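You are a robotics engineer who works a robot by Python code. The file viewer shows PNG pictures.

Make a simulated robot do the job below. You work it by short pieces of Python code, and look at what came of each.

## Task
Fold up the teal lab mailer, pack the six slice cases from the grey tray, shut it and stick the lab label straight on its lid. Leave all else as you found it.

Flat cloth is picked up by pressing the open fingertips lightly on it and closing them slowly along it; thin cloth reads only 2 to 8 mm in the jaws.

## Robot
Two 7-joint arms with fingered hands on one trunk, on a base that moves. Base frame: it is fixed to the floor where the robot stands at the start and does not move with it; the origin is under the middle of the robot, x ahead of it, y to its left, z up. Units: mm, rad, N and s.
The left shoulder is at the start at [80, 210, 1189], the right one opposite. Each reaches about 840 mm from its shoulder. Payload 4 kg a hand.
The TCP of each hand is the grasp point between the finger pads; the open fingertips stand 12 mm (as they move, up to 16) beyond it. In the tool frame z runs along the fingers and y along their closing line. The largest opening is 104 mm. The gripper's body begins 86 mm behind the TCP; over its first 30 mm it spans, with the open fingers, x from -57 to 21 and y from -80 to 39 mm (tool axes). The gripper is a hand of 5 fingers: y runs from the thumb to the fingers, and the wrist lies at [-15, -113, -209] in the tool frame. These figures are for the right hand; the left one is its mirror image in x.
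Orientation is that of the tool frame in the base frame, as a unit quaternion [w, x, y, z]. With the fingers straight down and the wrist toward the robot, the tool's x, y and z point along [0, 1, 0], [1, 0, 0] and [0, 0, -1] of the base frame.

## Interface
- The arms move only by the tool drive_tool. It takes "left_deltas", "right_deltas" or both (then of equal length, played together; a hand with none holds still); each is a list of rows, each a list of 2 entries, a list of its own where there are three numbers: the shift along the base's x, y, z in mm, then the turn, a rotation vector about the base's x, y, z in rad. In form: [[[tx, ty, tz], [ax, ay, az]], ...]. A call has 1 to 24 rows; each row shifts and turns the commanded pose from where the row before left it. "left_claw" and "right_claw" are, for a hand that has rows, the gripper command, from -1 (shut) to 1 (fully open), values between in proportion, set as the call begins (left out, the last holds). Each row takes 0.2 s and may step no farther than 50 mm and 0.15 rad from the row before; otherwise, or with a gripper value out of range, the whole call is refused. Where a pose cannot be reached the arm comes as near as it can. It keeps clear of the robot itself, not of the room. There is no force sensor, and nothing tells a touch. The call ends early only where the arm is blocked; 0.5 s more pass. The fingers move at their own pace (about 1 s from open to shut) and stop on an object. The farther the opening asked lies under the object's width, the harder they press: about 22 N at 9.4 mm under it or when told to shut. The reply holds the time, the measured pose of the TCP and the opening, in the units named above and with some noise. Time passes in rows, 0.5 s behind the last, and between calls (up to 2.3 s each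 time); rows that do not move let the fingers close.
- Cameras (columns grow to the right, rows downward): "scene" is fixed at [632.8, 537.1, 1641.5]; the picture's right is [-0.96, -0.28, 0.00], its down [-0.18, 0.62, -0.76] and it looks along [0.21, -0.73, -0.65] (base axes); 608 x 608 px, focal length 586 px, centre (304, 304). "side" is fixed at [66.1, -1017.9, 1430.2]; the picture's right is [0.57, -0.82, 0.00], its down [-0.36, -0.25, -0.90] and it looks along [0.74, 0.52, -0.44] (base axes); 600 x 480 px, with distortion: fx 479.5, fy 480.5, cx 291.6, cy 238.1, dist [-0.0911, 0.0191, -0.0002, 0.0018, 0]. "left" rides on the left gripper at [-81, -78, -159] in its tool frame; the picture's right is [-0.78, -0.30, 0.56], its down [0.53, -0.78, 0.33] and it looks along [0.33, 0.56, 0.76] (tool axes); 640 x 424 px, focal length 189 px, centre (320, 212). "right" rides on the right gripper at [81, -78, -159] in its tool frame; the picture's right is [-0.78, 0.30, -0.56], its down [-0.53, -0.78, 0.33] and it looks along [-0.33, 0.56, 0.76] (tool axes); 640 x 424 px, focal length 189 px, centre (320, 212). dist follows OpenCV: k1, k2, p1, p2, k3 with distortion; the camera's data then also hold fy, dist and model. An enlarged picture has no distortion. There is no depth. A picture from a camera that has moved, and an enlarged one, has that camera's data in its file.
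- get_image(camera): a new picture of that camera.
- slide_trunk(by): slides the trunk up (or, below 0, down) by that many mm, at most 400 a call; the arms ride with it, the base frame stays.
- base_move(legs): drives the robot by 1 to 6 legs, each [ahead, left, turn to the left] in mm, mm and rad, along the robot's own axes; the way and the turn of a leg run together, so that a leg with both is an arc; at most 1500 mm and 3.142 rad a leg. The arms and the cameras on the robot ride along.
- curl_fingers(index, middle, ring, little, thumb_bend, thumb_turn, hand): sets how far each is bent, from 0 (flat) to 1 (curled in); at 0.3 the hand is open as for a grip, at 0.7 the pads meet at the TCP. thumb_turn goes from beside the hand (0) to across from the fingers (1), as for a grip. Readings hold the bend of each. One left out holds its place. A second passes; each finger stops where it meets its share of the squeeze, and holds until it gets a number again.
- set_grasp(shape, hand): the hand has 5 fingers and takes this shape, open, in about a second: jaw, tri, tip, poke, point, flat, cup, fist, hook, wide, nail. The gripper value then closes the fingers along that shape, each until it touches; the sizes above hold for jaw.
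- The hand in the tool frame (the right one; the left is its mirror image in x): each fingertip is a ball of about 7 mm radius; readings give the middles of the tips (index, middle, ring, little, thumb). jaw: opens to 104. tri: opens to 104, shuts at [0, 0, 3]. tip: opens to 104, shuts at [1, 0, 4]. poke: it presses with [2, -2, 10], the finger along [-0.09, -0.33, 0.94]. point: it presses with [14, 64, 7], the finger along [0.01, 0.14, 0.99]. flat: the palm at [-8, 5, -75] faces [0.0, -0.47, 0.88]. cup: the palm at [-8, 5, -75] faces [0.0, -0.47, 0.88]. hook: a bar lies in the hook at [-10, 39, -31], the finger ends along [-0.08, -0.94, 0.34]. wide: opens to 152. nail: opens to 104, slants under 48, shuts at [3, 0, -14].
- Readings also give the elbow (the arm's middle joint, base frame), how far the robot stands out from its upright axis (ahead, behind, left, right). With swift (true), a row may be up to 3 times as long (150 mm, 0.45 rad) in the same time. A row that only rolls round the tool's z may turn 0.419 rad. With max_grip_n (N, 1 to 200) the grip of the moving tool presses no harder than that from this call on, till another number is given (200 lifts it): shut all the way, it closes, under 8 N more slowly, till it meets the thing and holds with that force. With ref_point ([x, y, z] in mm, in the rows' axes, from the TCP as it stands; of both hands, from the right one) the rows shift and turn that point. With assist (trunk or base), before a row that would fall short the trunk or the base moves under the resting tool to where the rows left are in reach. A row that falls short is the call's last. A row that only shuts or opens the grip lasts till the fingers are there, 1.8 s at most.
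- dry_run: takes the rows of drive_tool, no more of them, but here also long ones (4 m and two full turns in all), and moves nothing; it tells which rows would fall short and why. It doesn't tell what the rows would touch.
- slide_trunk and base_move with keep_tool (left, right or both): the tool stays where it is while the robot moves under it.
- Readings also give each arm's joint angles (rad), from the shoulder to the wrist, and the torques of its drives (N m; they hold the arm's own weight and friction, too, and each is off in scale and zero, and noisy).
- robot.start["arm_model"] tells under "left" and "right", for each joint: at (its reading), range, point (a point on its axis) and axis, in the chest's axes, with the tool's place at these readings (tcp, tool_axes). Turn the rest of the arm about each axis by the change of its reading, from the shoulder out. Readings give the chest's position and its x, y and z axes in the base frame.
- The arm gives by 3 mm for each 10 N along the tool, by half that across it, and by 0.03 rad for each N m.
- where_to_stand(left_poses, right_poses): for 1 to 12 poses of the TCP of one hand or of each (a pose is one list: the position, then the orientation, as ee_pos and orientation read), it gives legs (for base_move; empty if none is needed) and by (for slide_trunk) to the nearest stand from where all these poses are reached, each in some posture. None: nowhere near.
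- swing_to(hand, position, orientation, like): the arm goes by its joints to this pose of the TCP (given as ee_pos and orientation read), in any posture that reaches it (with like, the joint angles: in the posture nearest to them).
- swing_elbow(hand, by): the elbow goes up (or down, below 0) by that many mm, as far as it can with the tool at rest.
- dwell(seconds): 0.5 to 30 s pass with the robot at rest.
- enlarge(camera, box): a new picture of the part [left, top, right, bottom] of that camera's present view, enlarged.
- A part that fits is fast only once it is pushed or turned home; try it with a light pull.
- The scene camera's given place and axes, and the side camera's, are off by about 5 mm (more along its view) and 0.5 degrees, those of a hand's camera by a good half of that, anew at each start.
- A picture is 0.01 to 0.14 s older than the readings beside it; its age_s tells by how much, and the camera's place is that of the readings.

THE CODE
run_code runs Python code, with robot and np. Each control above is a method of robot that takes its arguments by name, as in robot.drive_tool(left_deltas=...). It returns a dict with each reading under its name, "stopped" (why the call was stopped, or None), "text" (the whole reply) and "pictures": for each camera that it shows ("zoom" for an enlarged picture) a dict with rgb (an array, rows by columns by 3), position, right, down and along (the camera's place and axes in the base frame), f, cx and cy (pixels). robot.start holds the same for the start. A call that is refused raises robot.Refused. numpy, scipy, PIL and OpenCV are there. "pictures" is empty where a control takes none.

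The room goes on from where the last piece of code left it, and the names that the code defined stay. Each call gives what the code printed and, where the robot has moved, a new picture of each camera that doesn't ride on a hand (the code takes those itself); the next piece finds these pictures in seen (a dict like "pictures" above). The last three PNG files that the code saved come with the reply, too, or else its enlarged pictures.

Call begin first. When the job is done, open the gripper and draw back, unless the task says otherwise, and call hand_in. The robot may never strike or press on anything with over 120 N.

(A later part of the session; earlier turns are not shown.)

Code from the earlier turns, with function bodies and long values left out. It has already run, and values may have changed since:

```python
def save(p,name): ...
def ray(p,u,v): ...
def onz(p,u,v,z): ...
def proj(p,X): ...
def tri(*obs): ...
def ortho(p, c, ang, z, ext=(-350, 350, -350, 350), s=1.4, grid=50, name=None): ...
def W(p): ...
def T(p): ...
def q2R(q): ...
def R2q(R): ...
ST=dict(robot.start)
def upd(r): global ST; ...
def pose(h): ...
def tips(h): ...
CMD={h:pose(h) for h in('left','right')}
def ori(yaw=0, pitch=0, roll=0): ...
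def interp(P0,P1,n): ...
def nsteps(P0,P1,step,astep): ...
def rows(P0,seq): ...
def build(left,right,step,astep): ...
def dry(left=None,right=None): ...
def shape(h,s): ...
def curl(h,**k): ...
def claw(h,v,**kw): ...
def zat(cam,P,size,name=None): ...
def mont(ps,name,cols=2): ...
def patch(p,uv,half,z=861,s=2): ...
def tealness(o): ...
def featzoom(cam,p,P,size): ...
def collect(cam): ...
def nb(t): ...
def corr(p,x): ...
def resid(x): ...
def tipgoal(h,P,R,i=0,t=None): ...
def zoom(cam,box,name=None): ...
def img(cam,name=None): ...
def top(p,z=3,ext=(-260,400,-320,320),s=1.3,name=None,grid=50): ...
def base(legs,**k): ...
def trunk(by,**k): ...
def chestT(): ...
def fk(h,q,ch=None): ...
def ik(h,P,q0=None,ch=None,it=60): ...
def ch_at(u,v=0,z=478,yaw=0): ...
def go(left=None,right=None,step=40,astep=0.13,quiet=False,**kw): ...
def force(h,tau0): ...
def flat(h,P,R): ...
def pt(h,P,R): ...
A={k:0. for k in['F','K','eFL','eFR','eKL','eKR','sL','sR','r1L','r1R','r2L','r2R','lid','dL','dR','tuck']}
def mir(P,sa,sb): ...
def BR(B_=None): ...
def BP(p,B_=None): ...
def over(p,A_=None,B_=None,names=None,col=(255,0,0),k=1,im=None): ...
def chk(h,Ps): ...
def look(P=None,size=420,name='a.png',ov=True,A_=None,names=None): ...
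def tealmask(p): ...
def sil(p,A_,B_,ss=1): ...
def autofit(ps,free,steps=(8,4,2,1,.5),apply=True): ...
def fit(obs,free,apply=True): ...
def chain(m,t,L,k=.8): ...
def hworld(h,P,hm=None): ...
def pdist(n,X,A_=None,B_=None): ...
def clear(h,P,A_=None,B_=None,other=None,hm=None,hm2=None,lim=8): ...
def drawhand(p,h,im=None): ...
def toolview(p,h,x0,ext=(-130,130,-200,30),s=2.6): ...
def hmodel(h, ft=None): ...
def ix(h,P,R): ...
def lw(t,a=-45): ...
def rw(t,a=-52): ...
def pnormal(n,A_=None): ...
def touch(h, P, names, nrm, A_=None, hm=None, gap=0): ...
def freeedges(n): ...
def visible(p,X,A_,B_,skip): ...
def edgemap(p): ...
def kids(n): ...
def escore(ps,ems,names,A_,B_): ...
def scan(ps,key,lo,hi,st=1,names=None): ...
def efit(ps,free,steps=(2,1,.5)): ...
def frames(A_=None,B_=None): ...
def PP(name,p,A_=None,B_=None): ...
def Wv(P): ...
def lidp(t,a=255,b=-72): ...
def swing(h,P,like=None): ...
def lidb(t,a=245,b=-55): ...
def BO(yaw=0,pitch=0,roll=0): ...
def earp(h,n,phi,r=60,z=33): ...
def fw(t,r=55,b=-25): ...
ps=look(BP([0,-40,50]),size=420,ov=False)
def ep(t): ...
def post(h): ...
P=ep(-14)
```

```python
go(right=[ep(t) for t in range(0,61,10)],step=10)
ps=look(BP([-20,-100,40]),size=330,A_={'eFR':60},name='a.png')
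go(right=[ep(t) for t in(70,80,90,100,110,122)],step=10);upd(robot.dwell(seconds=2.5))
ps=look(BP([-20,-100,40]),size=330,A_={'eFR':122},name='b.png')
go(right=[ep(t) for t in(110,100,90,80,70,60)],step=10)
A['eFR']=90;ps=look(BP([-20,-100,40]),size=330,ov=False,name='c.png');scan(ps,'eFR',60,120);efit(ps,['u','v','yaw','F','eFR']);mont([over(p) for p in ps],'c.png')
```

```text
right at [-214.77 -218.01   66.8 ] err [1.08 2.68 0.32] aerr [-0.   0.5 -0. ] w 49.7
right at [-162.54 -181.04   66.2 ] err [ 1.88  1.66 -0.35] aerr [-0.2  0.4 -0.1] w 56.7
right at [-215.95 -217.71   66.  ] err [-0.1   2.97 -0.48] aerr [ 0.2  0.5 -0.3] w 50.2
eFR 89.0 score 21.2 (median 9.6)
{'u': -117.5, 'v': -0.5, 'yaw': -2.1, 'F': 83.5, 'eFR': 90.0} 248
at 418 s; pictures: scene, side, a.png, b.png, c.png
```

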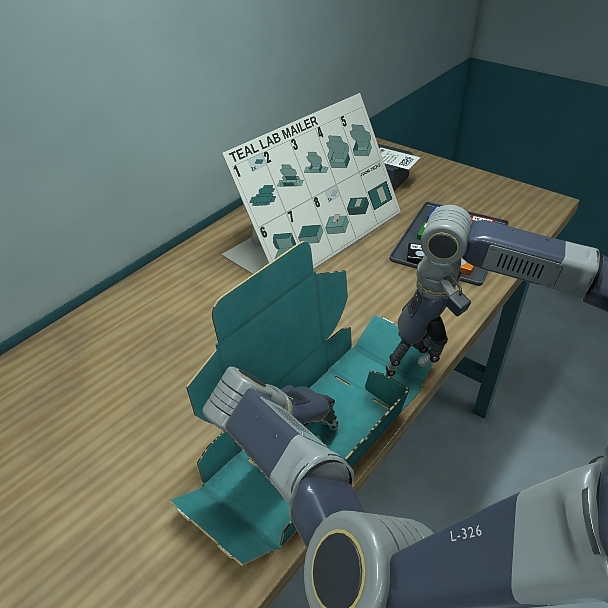

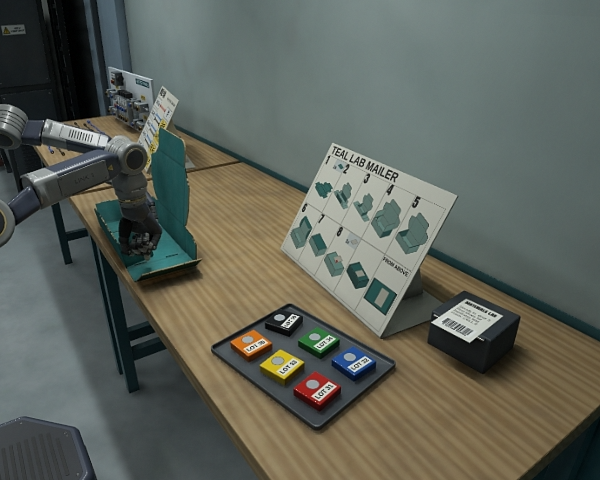

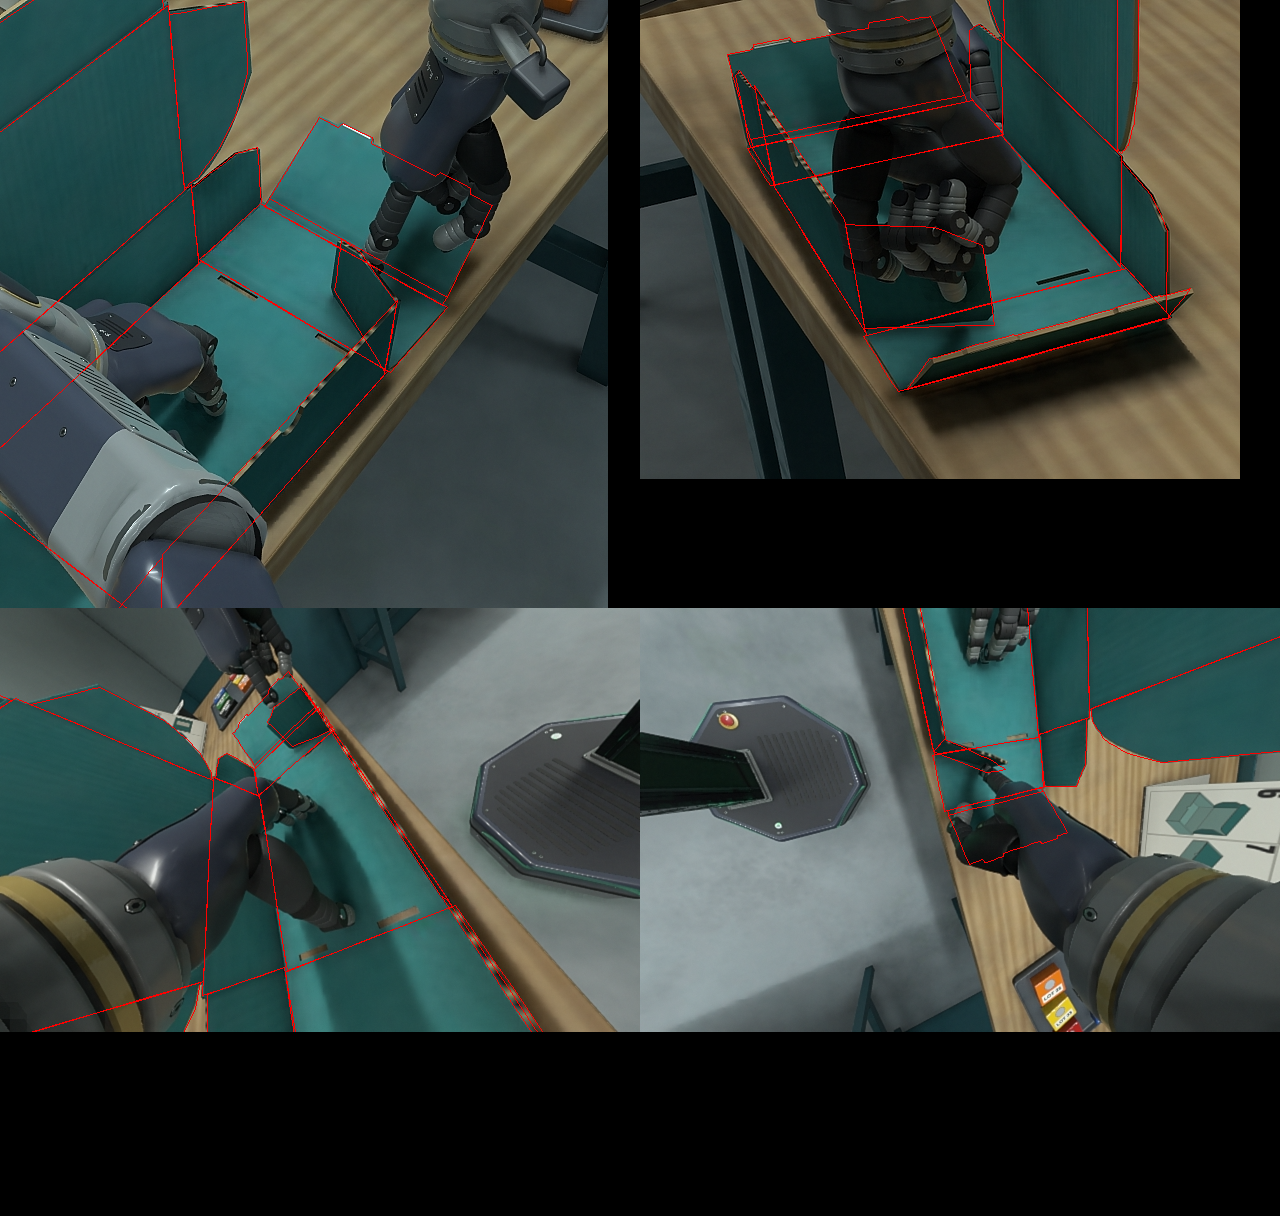

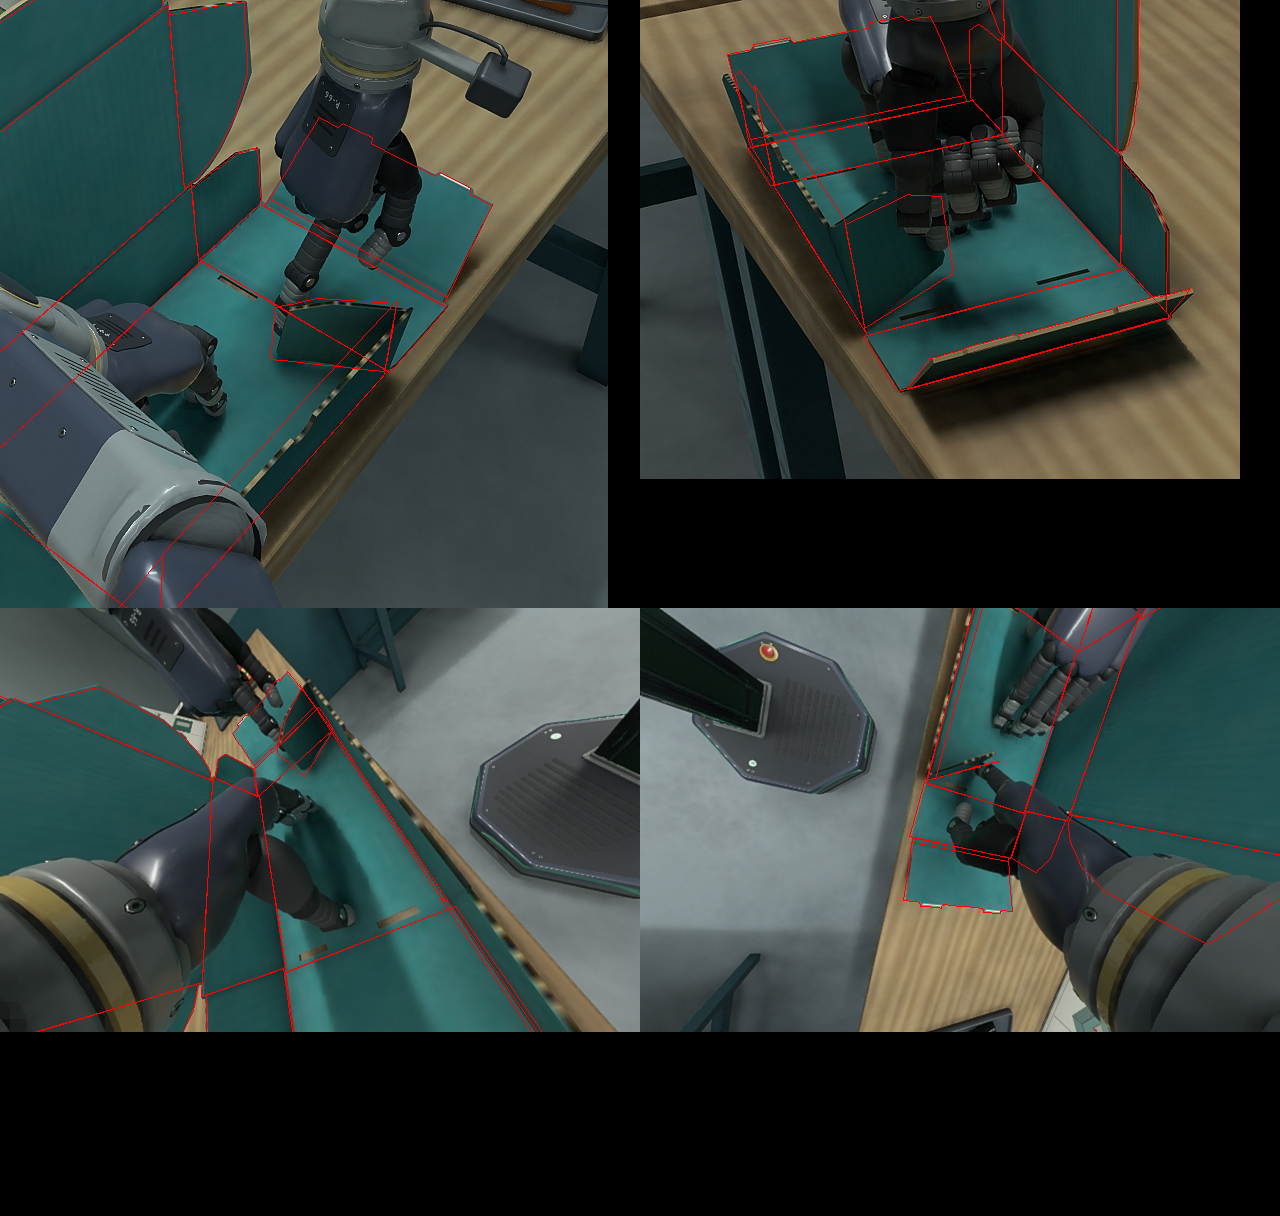

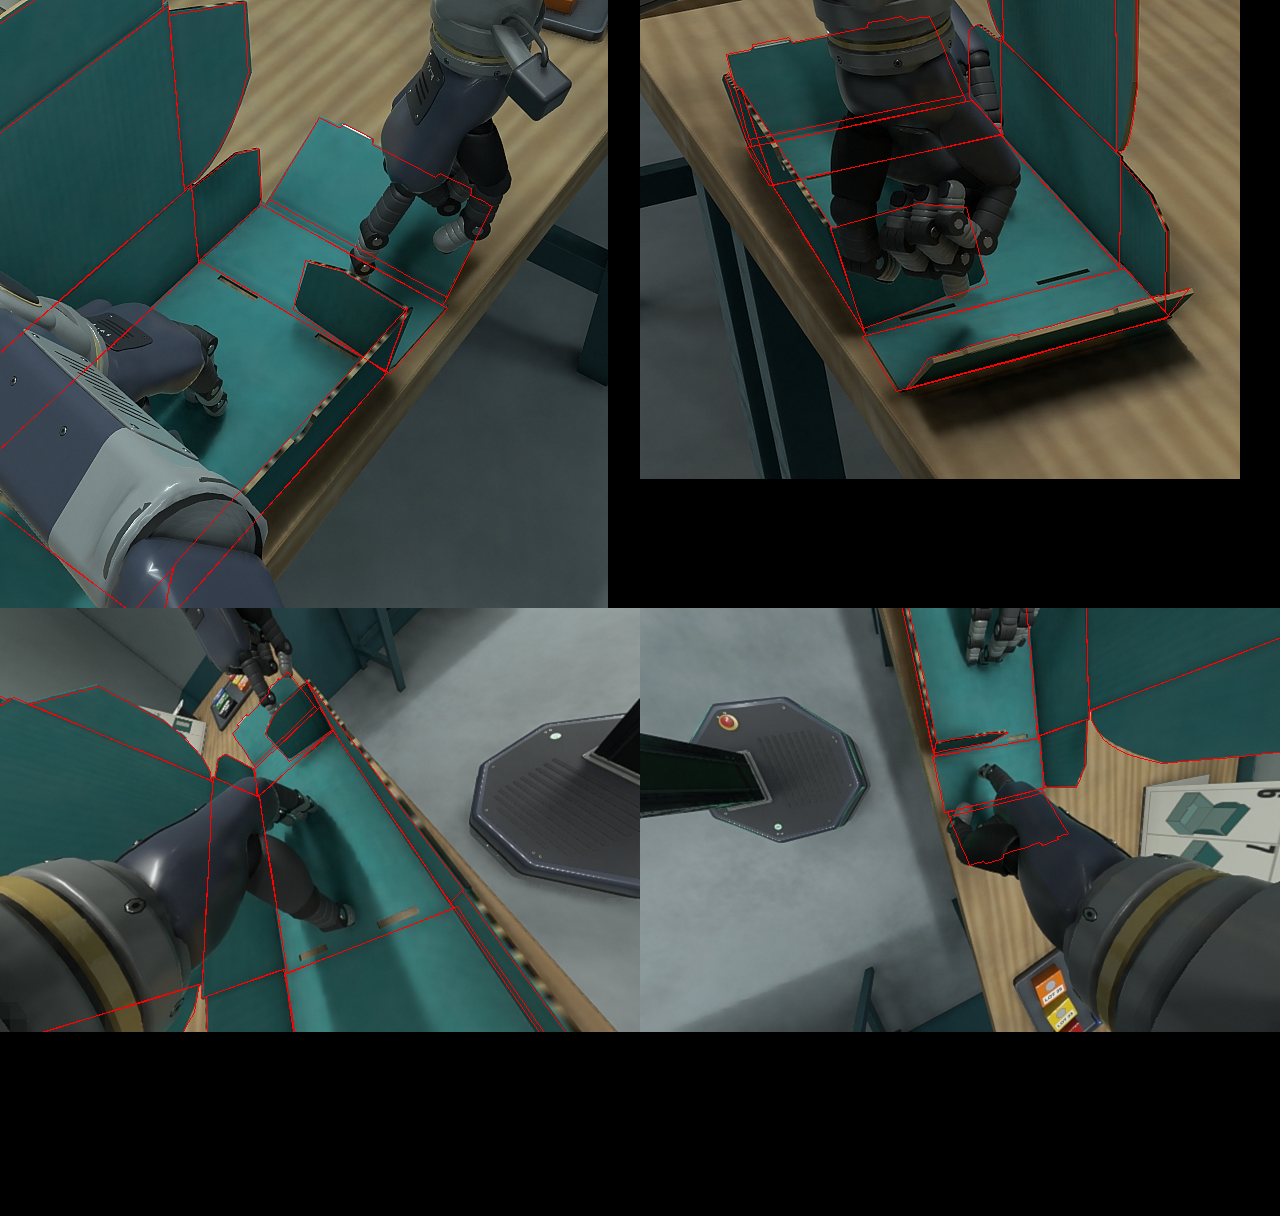

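```python
def pathclear(h,way,n=4,lim=4,**k):
    cur=CMD[h];out=[]
    for i,w in enumerate(way):
        w=(np.array(w[0],float),w[1] if w[1] is not None else cur[1])
        for Q in interp(cur,w,n):
            c_=clear(h,Q,lim=lim,**k)
            if c_: out.append(f'[{i}] {c_}')
        cur=w
    print('path:',out or 'clear');return out
def ep(t): return earp('right','eKR',t,r=np.interp(t,[0,40],[63,58]),z=28)
P=ep(-10);way=[(CMD['right'][0]+[0,-10,60],None),(P[0]+[-60,-45,60],P[1]),(P[0]+[0,-45,60],P[1]),(P[0]+[0,-35,0],P[1]),P]
if not pathclear('right',way):
    go(right=way,step=30)
    go(right=[ep(t) for t in range(0,61,10)],step=10)
    A['eKR']=60;ps=look(BP([20,-100,40]),size=330,ov=False);scan(ps,'K',80,100,names=['lid','tuck','dL','dR']);mont([over(p) for p in ps],'a.png')
```

```text
path: ['[4] eKR:ix2 4']
at 418 s; pictures: none, as the robot has not moved
```

```python
go(right=way,step=30)
go(right=[ep(t) for t in range(0,61,10)],step=10)
A['eKR']=60;ps=look(BP([20,-100,40]),size=330,ov=False);scan(ps,'K',80,100,names=['lid','tuck','dL','dR']);mont([over(p) for p in ps],'a.png')
```

```text
right at [-114.71 -193.22   69.  ] err [0.63 0.28 1.45] aerr [0.3 0.3 0.2] w 50.2
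right at [-175.33 -177.59   78.5 ] err [0.43 1.87 1.45] aerr [ 0.3  0.5 -0.5] w 49.0
K 92.0 score 43.1 (median -5.6)
at 426 s; pictures: scene, side, a.png
```

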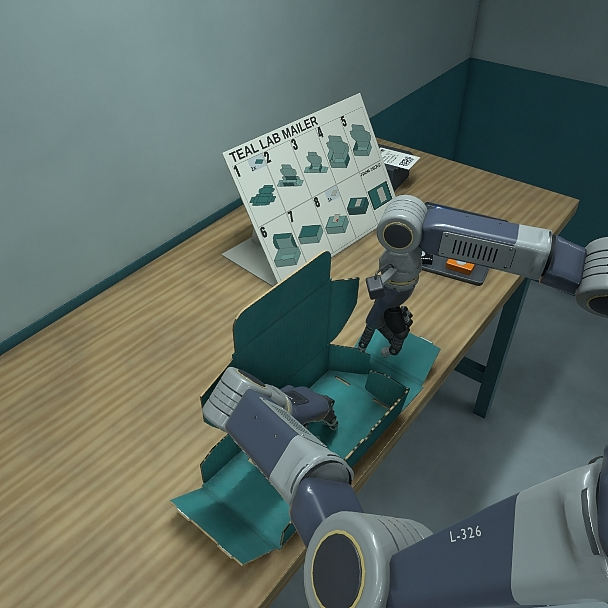

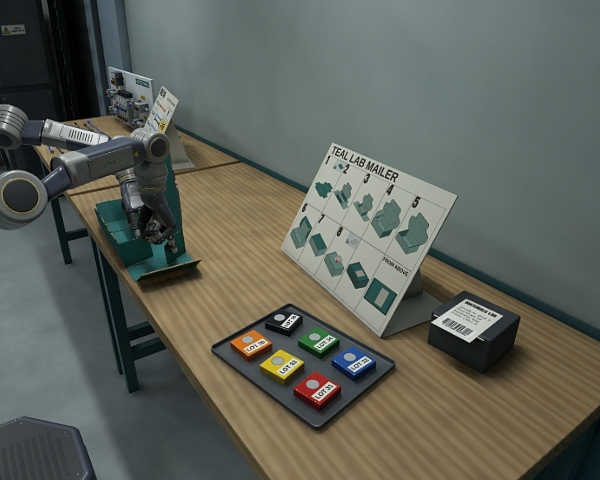

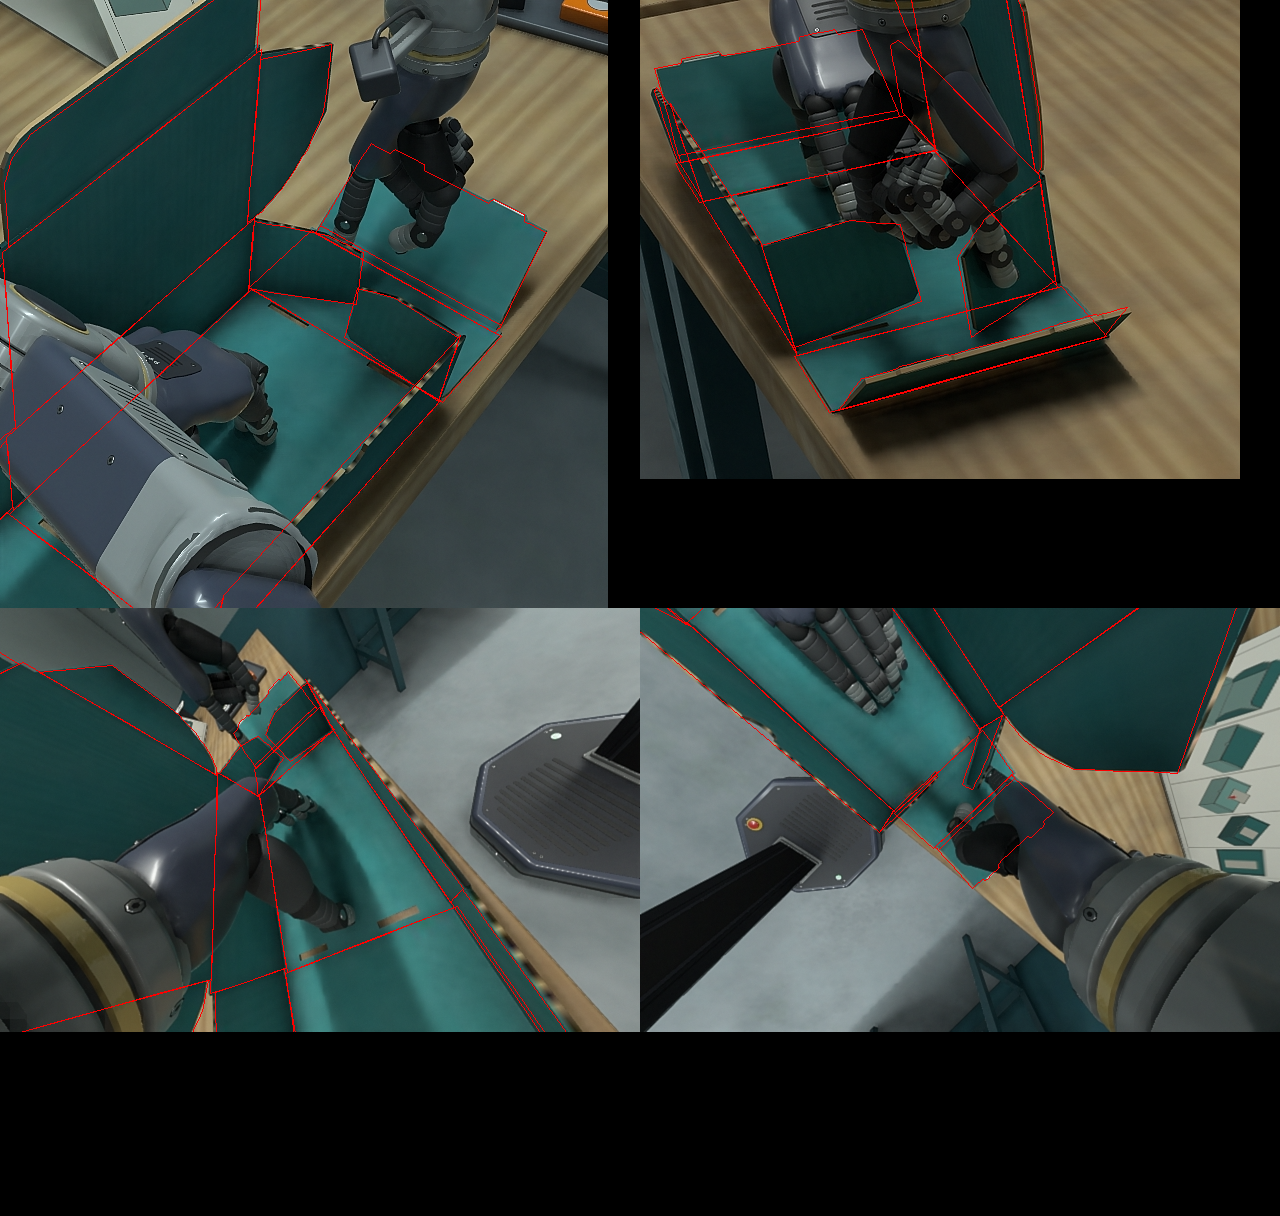

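```python
for t in(70,90,110,122): print(t,clear('right',ep(t),{'eKR':t}))
go(right=[ep(t) for t in(70,80,90,100,110,122)],step=10);upd(robot.dwell(seconds=2.5))
ps=look(BP([20,-100,40]),size=330,A_={'eKR':122},name='b.png')
go(right=[ep(t) for t in(110,100,90,80,70,60)],step=10)
A['eKR']=90;ps=look(BP([20,-100,40]),size=330,ov=False,name='c.png');scan(ps,'K',75,100,names=['lid','tuck','dL','dR']);scan(ps,'eKR',60,120);efit(ps,['u','v','yaw','F','K','eFR','eKR']);mont([over(p) for p in ps],'c.png')
```

```text
70 eKR:ix2 1
90 eKR:ix2 2
110 eFR:thT -9, eKR:ix2 2
122 eFR:th3 -0, eKR:ix2 2
right at [-178.75 -134.35   70.4 ] err [0.1  2.08 0.24] aerr [ 0.3  0.3 -0.7] w 53.2
right at [-179.61 -178.17   70.8 ] err [0.56 1.13 0.36] aerr [ 0.5  0.4 -0.1] w 50.6
K 89.0 score 46.3 (median -7.7)
eKR 94.0 score 36.9 (median 7.1)
{'u': -117.5, 'v': -1.0, 'yaw': -1.8, 'F': 83.5, 'K': 89.0, 'eFR': 89.5, 'eKR': 94.5} 264
at 437 s; pictures: scene, side, b.png, c.png
```

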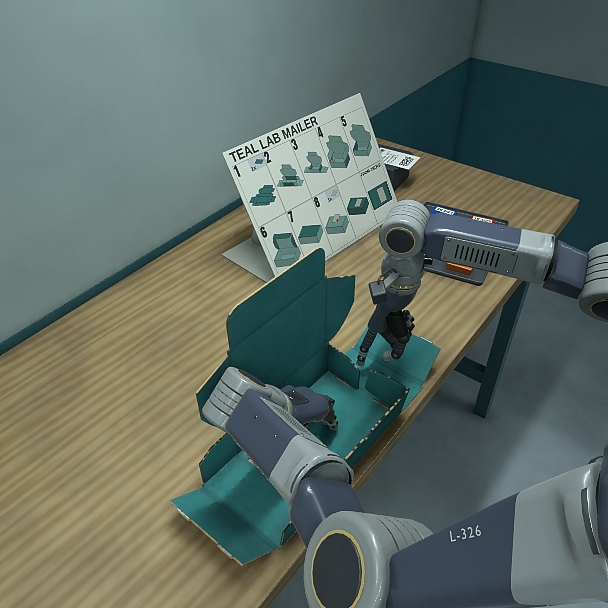

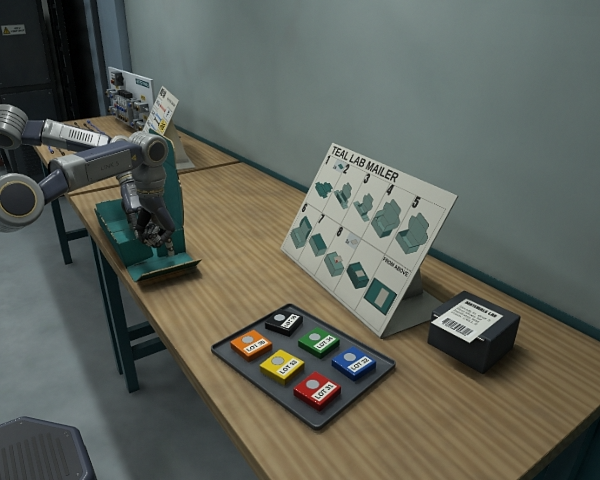

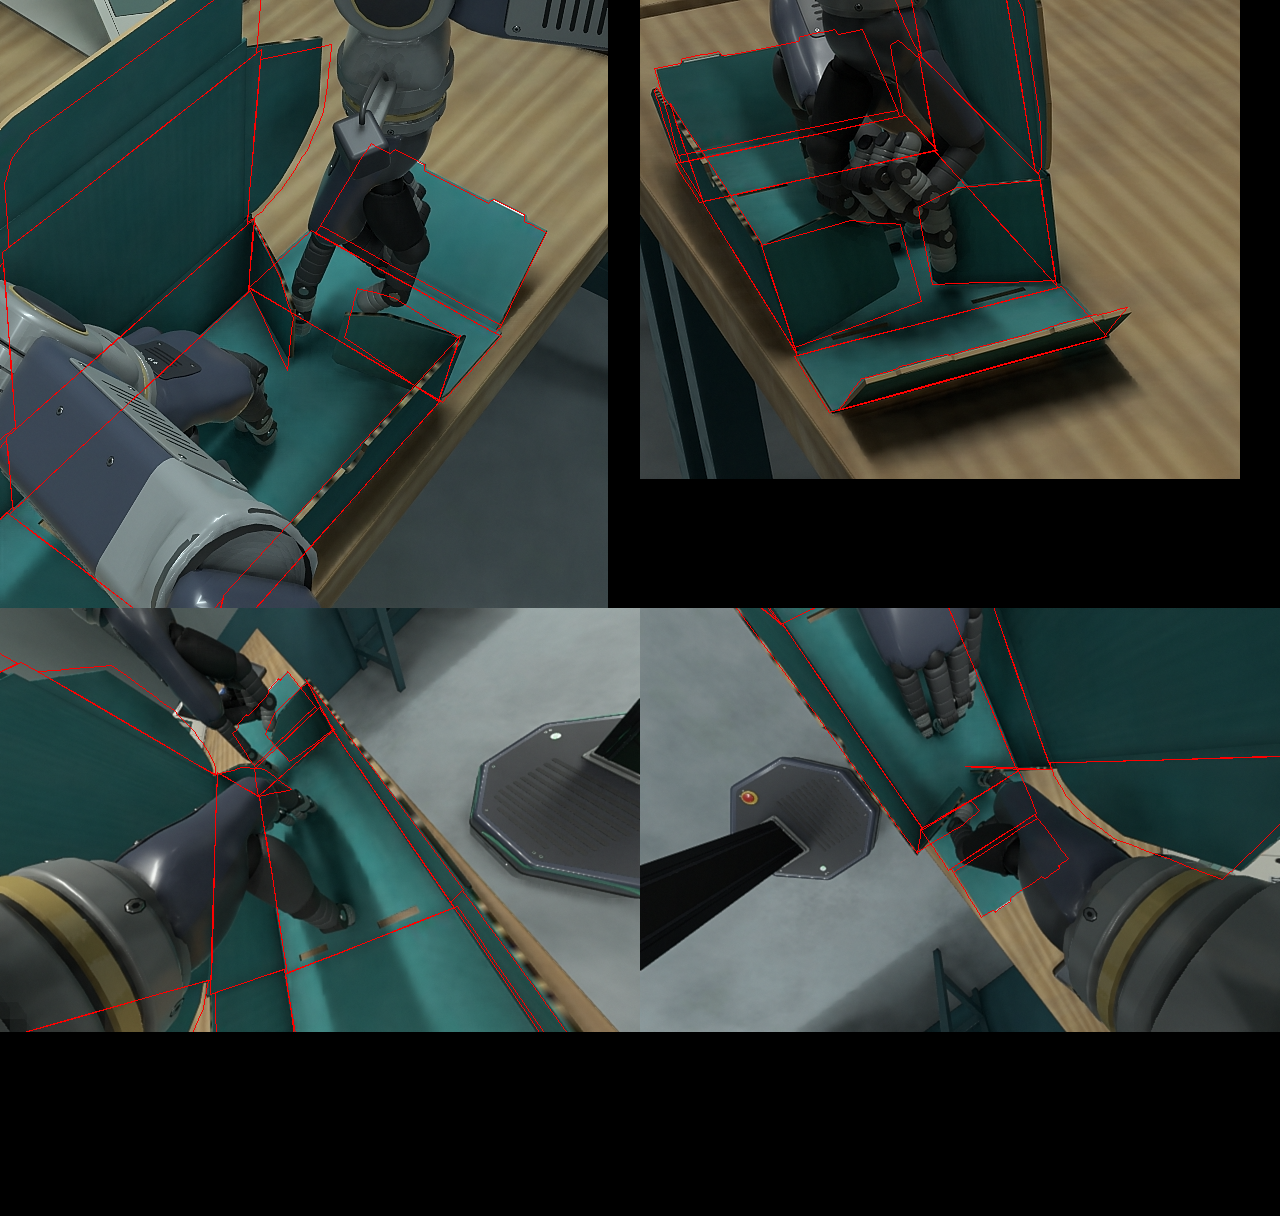

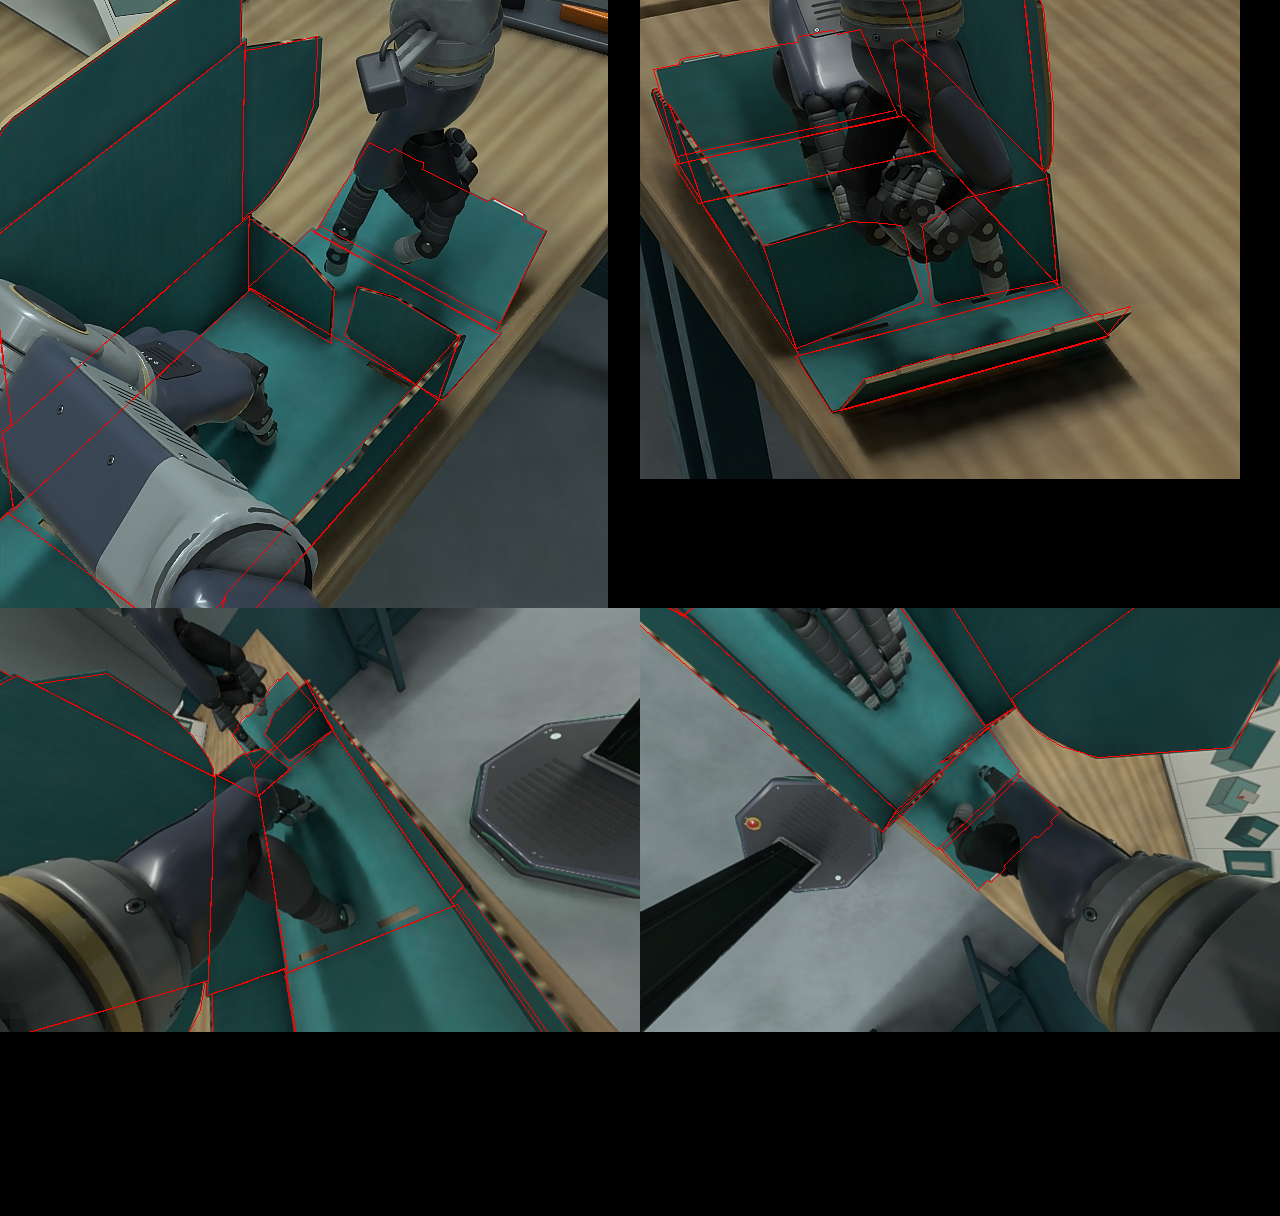

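```python
go(right=[(CMD['right'][0]+[0,-15,70],None),([-200,-260,150],ori(50,-10))],left=[(pose('left')[0]+[0,0,20],CMD['left'][1]),(pose('left')[0]+[-10,0,120],CMD['left'][1]),([-190,270,150],ori(-50,-15))],step=30)
shape('right','jaw');shape('left','point');curl('left',index=0)
base([[-35,5,0]]);trunk(-25)
HR=(BP([-5,-22,12]),BO(78));way=[(HR[0]+[-10,0,130],HR[1]),(HR[0]+[0,0,10],HR[1])];pathclear('right',way);chk('right',way)
def earp(h,n,phi,r=60,z=33):
    s=1 if n[-1]=='L' else -1;f=-1 if n[1]=='F' else 1
    X=PP(n,[f*(76+z),s*(114.5+r),-9],{n:phi})
    if f<0: R=BO(-s*np.interp(phi,[0,130],[35,70]),-35)
    else: R=BO(-s*np.interp(phi,[0,130],[0,25]),-40,s*np.interp(phi,[0,60],[-8,0]))
    return ix(h,X,R)
for n in('eKL','eFL'):
    Ps=[earp('left',n,t,r=58 if n=='eFL' else 62,z=30) for t in(-10,0,30,60,90,122)];chk('left',Ps)
    for t,P in zip((-10,0,30,60,90,122),Ps): print(n,t,clear('left',P,{n:max(t,0),**({'eKL':92} if n=='eFL' else {})},other=HR))
post('left');post('right')
```

```text
left at [-188.82  271.26  151.  ] err [1.18 1.26 1.  ] aerr [ 0.1  0.1 -0.1] w 98.9
right at [-198.85 -256.99  152.1 ] err [1.15 3.01 2.1 ] aerr [-0.2  0.2  0.2] w 50.6
robot [-679.97    3.98] -0.37952676219379256
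chest z 1361.4
path: clear
right [(0, 0), (0, 0)] [ 0.15  0.76 -0.79  0.75  1.13 -1.06 -1.19]
left [(0, 0), (0, 0), (0, 0), (0, 0), (0, 0), (0, 0)] [ 0.26  0.95 -1.12  0.9   0.83 -1.54  0.08]
eKL -10 eKL:ix2 4
eKL 0 eKL:ix2 -6
eKL 30 eKL:ixT -4
eKL 60 eKL:ix2 -1
eKL 90 eKL:ix2 2
eKL 122 eKL:ix2 4
left [(0, 0), (0, 0), (0, 0), (0, 0), (0, 0), (0, 0)] [ 0.41  0.94 -1.22  1.02  0.89 -1.47 -0.69]
eFL -10 
eFL 0 eFL:ix2 2
eFL 30 eFL:ix2 4
eFL 60 eFL:ix2 5
eFL 90 eFL:ixT 5
eFL 122 eFL:ixT 3
left [1.107, 0.712, -1.19, 1.58, 0.92, -1.524, -0.67] elbow [-530.77  390.9   271.2 ] chest [-677.97    4.64  500.9 ]
right [0.92, 0.436, -0.777, 1.653, 0.702, -1.663, -0.855] elbow [-543.4  -306.72  223.7 ] chest [-677.97    4.64  500.9 ]
at 450 s; pictures: scene, side
```

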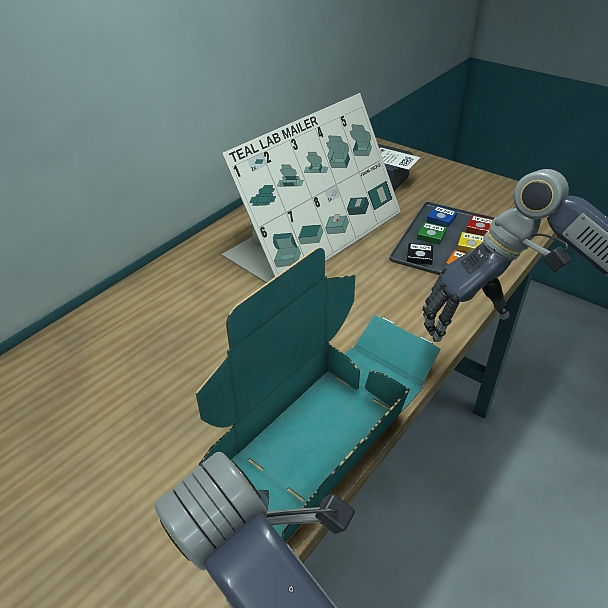

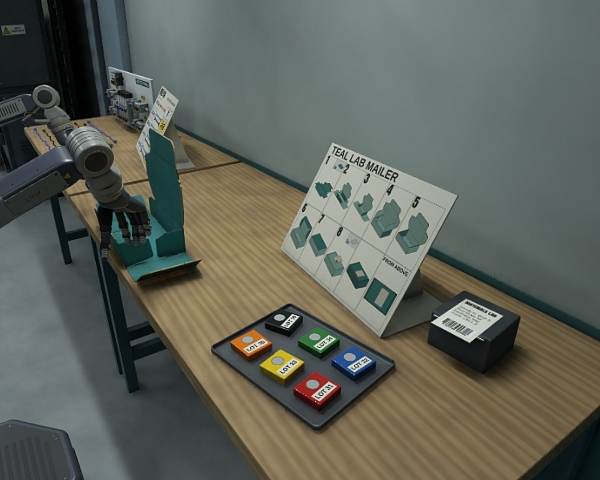

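```python
go(right=way);go(right=(HR[0]+[0,0,-9],HR[1]),step=6);print(ST['left_fingertips'][0])
def ep(t): return earp('left','eKL',t,r=np.interp(t,[0,40],[63,58]),z=28)
P=ep(-11);way=[(P[0]+[-60,45,60],P[1]),(P[0]+[0,45,60],P[1]),(P[0]+[0,35,0],P[1]),P];pathclear('left',way)
go(left=way,step=30)
go(left=[ep(t) for t in range(0,61,10)],step=10)
A['eKL']=60;ps=look(BP([20,100,40]),size=330,ov=False);scan(ps,'K',80,100,names=['lid','tuck','dL','dR']);mont([over(p) for p in ps],'a.png')
go(left=[ep(t) for t in(70,80,90,100,110,121)],step=10);upd(robot.dwell(seconds=2.5))
go(left=[ep(t) for t in(110,100,90,80,70,60)],step=10)
A['eKL']=90;ps=look(BP([20,100,40]),size=330,ov=False,name='c.png');scan(ps,'K',75,100,names=['lid','tuck','dL','dR']);scan(ps,'eKL',60,120);efit(ps,['u','v','yaw','F','K','eKL']);mont([over(p) for p in ps],'c.png')
```

```text
right at [-123.24  -21.37   23.7 ] err [-0.05  1.47  1.7 ] aerr [ 0.  -0.2  0.1] w 101.9
right at [-121.74  -19.4    11.8 ] err [1.45 3.43 8.8 ] aerr [ 1.2 -0.8 -0. ] w 100.2
[-11.9, 95.7, -24.6]
path: clear
left at [-103.56  190.01   69.6 ] err [ 0.17 -1.08 -0.  ] aerr [0.  0.1 0.2] w 50.7
left at [-167.18  182.2    72.9 ] err [-0.76  0.6   0.05] aerr [-0.1 -0.   0. ] w 53.5
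K 91.0 score 15.1 (median -4.2)
left at [-169.    137.81   71.7 ] err [ 0.53 -1.66  0.6 ] aerr [-0.  -0.3  0.3] w 48.4
left at [-167.39  180.52   72.5 ] err [ 0.01 -1.12  1.25] aerr [-0.1  0.   0.1] w 50.6
K 89.0 score 18.3 (median -5.1)
eKL 91.0 score 23.7 (median 8.2)
{'u': -116.0, 'v': -1.5, 'yaw': -2.1, 'F': 82.5, 'K': 89.0, 'eKL': 91.5} 241
at 470 s; pictures: scene, side, a.png, c.png
```

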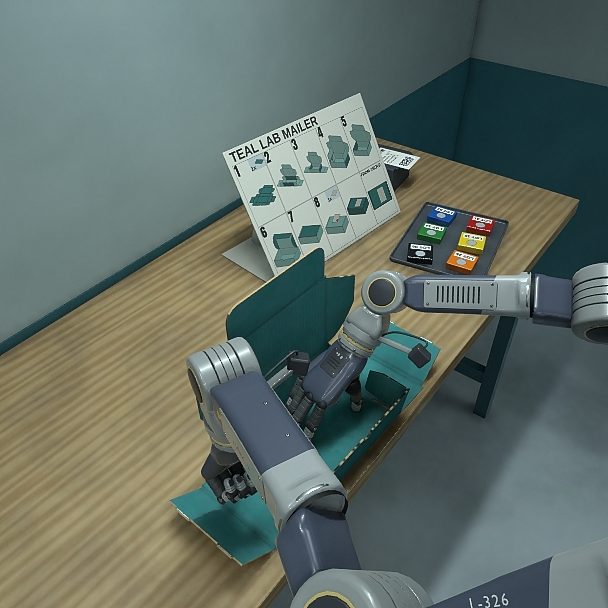

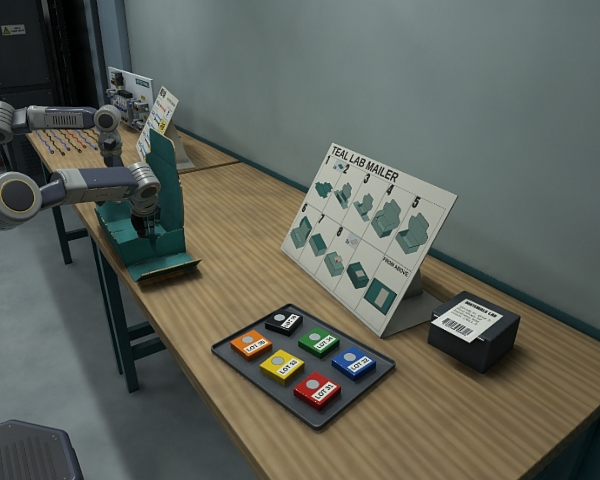

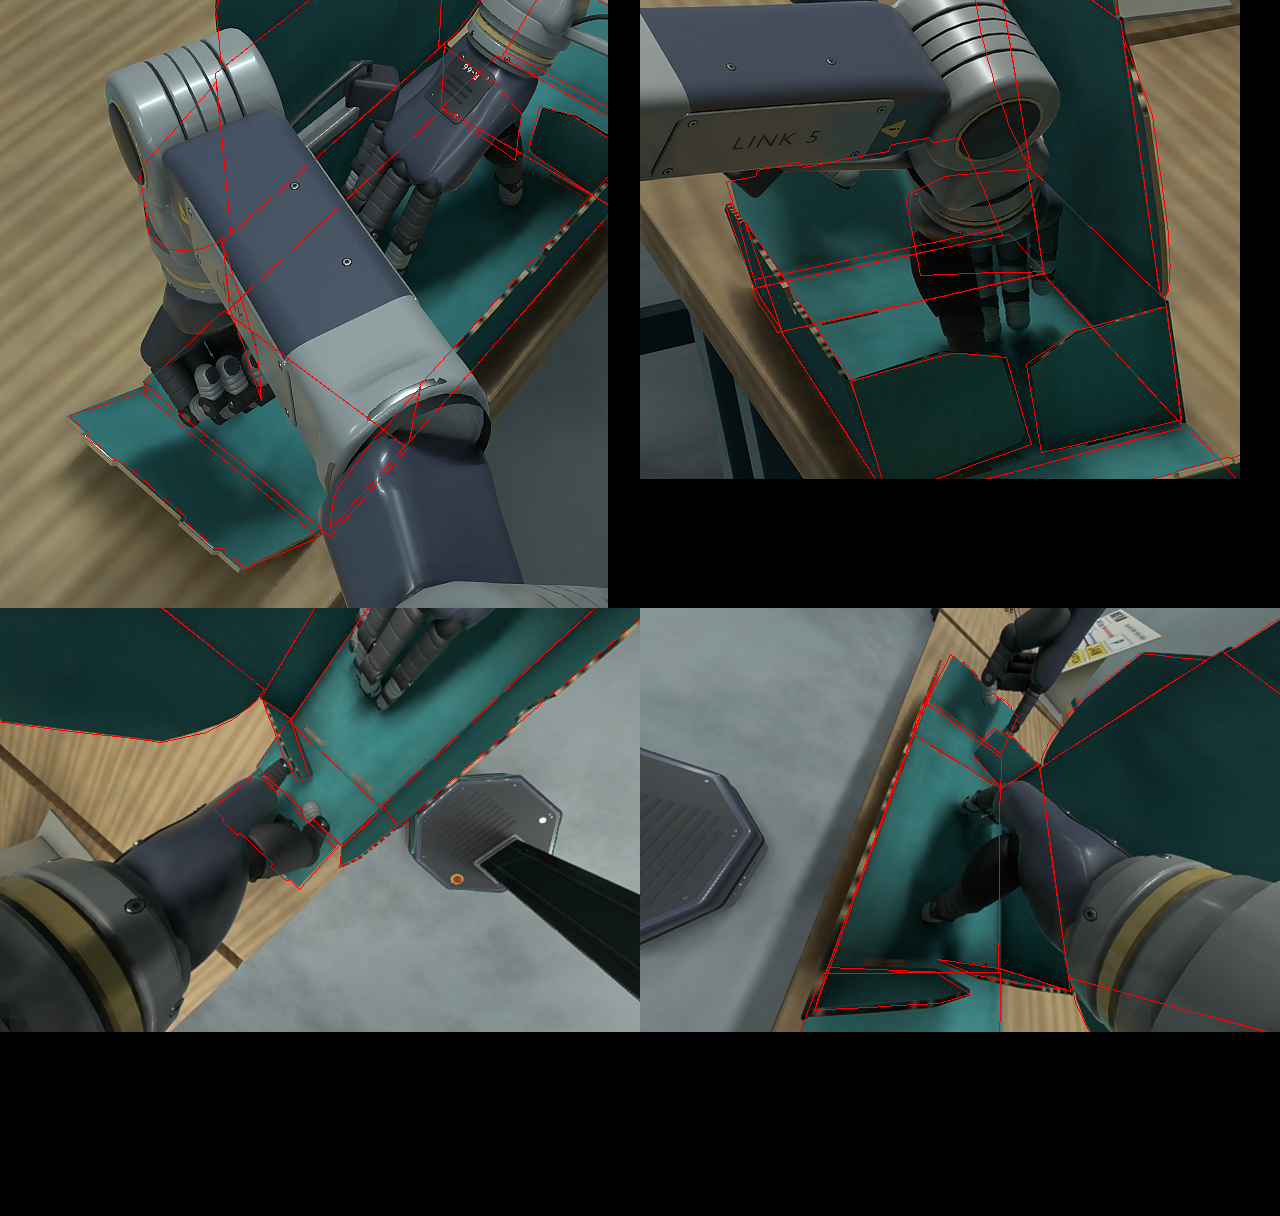

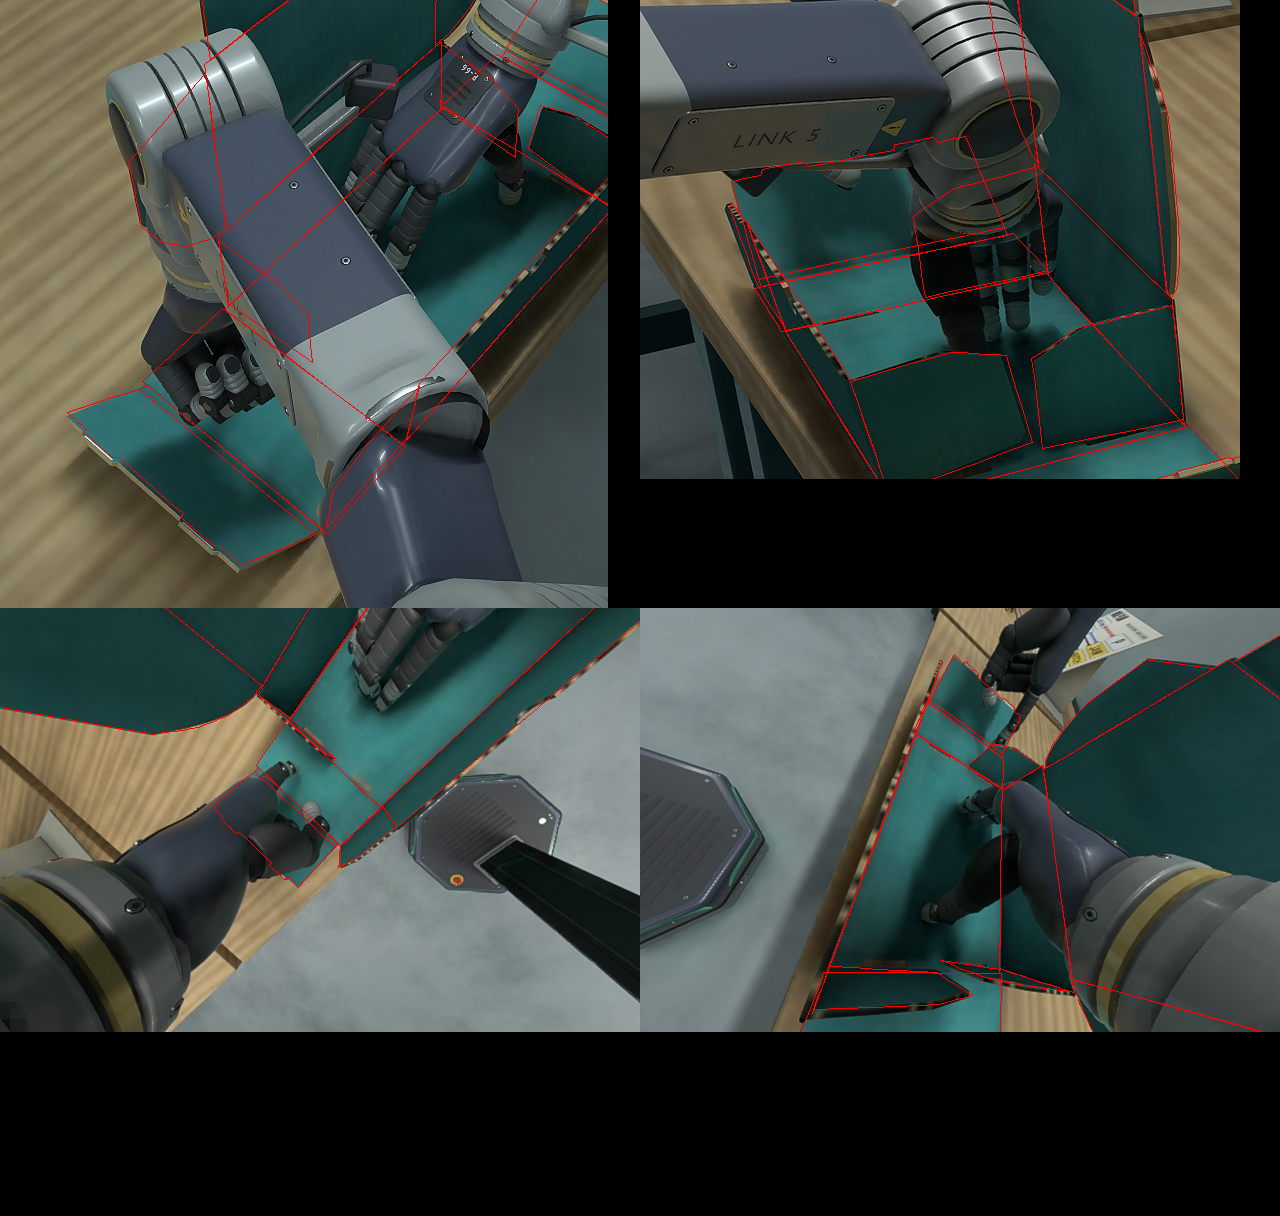

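```python
def ep(t): return earp('left','eFL',t,r=58,z=30)
P=ep(-14);way=[(CMD['left'][0]+[0,15,70],None),(P[0]+[0,0,75],P[1]),P];pathclear('left',way)
go(left=way,step=30);post('left')
r=dry(left=[ep(t) for t in(0,30,60,90,122)])
if 'short' not in r['text']:
    go(left=[ep(t) for t in list(range(0,111,10))+[123]],step=10);upd(robot.dwell(seconds=2.5))
    go(left=[ep(t) for t in(110,100,90,80,70,60)],step=10)
    go(left=[(CMD['left'][0]+[0,10,70],None),(BP([-60,260,130]),BO(-60,-10))],step=30)
    A['eFL']=90;ps=look(BP([0,50,40]),size=380,ov=False,name='c.png');scan(ps,'F',70,95);scan(ps,'eFL',60,120);efit(ps,['u','v','yaw','F','K','eFL','eKL','eFR','eKR']);mont([over(p) for p in ps],'c.png')
```

```text
path: clear
left at [-279.12  236.4    63.3 ] err [0.03 0.   0.44] aerr [-0.1 -0.2  0.1] w 50.6
left [0.974, 0.672, -1.414, 1.545, 0.67, -1.611, -0.185] elbow [-510.02  377.02  263.5 ] chest [-680.39    2.85  498.4 ]
every row is in reach
left fingertips at the last pose, as now bent (base frame): [[782.0, 64.0, 899.0], [804.0, 129.0, 985.0], [820.0, 129.0, 990.0], [832.0, 126.0, 994.0], [777.0, 116.0, 938.0]]
left at [-160.96  179.66   73.7 ] err [-1.28 -1.77  0.88] aerr [ 0.2  0.  -0.1] w 56.9
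left at [-191.08  233.87   72.2 ] err [-0.05  1.23  0.4 ] aerr [-0.3 -0.3 -0.1] w 51.2
left at [-168.65  259.18  131.6 ] err [-2.22 -1.34  1.6 ] aerr [-0.1 -0.3 -0. ] w 51.2
F 80.0 score 98.7 (median 35.0)
eFL 80.0 score 29.0 (median 9.3)
{'u': -116.0, 'v': -1.5, 'yaw': -2.0, 'F': 80.0, 'K': 89.0, 'eFL': 79.5, 'eKL': 89.5, 'eFR': 92.0, 'eKR': 95.5} 348
at 488 s; pictures: scene, side, c.png
```

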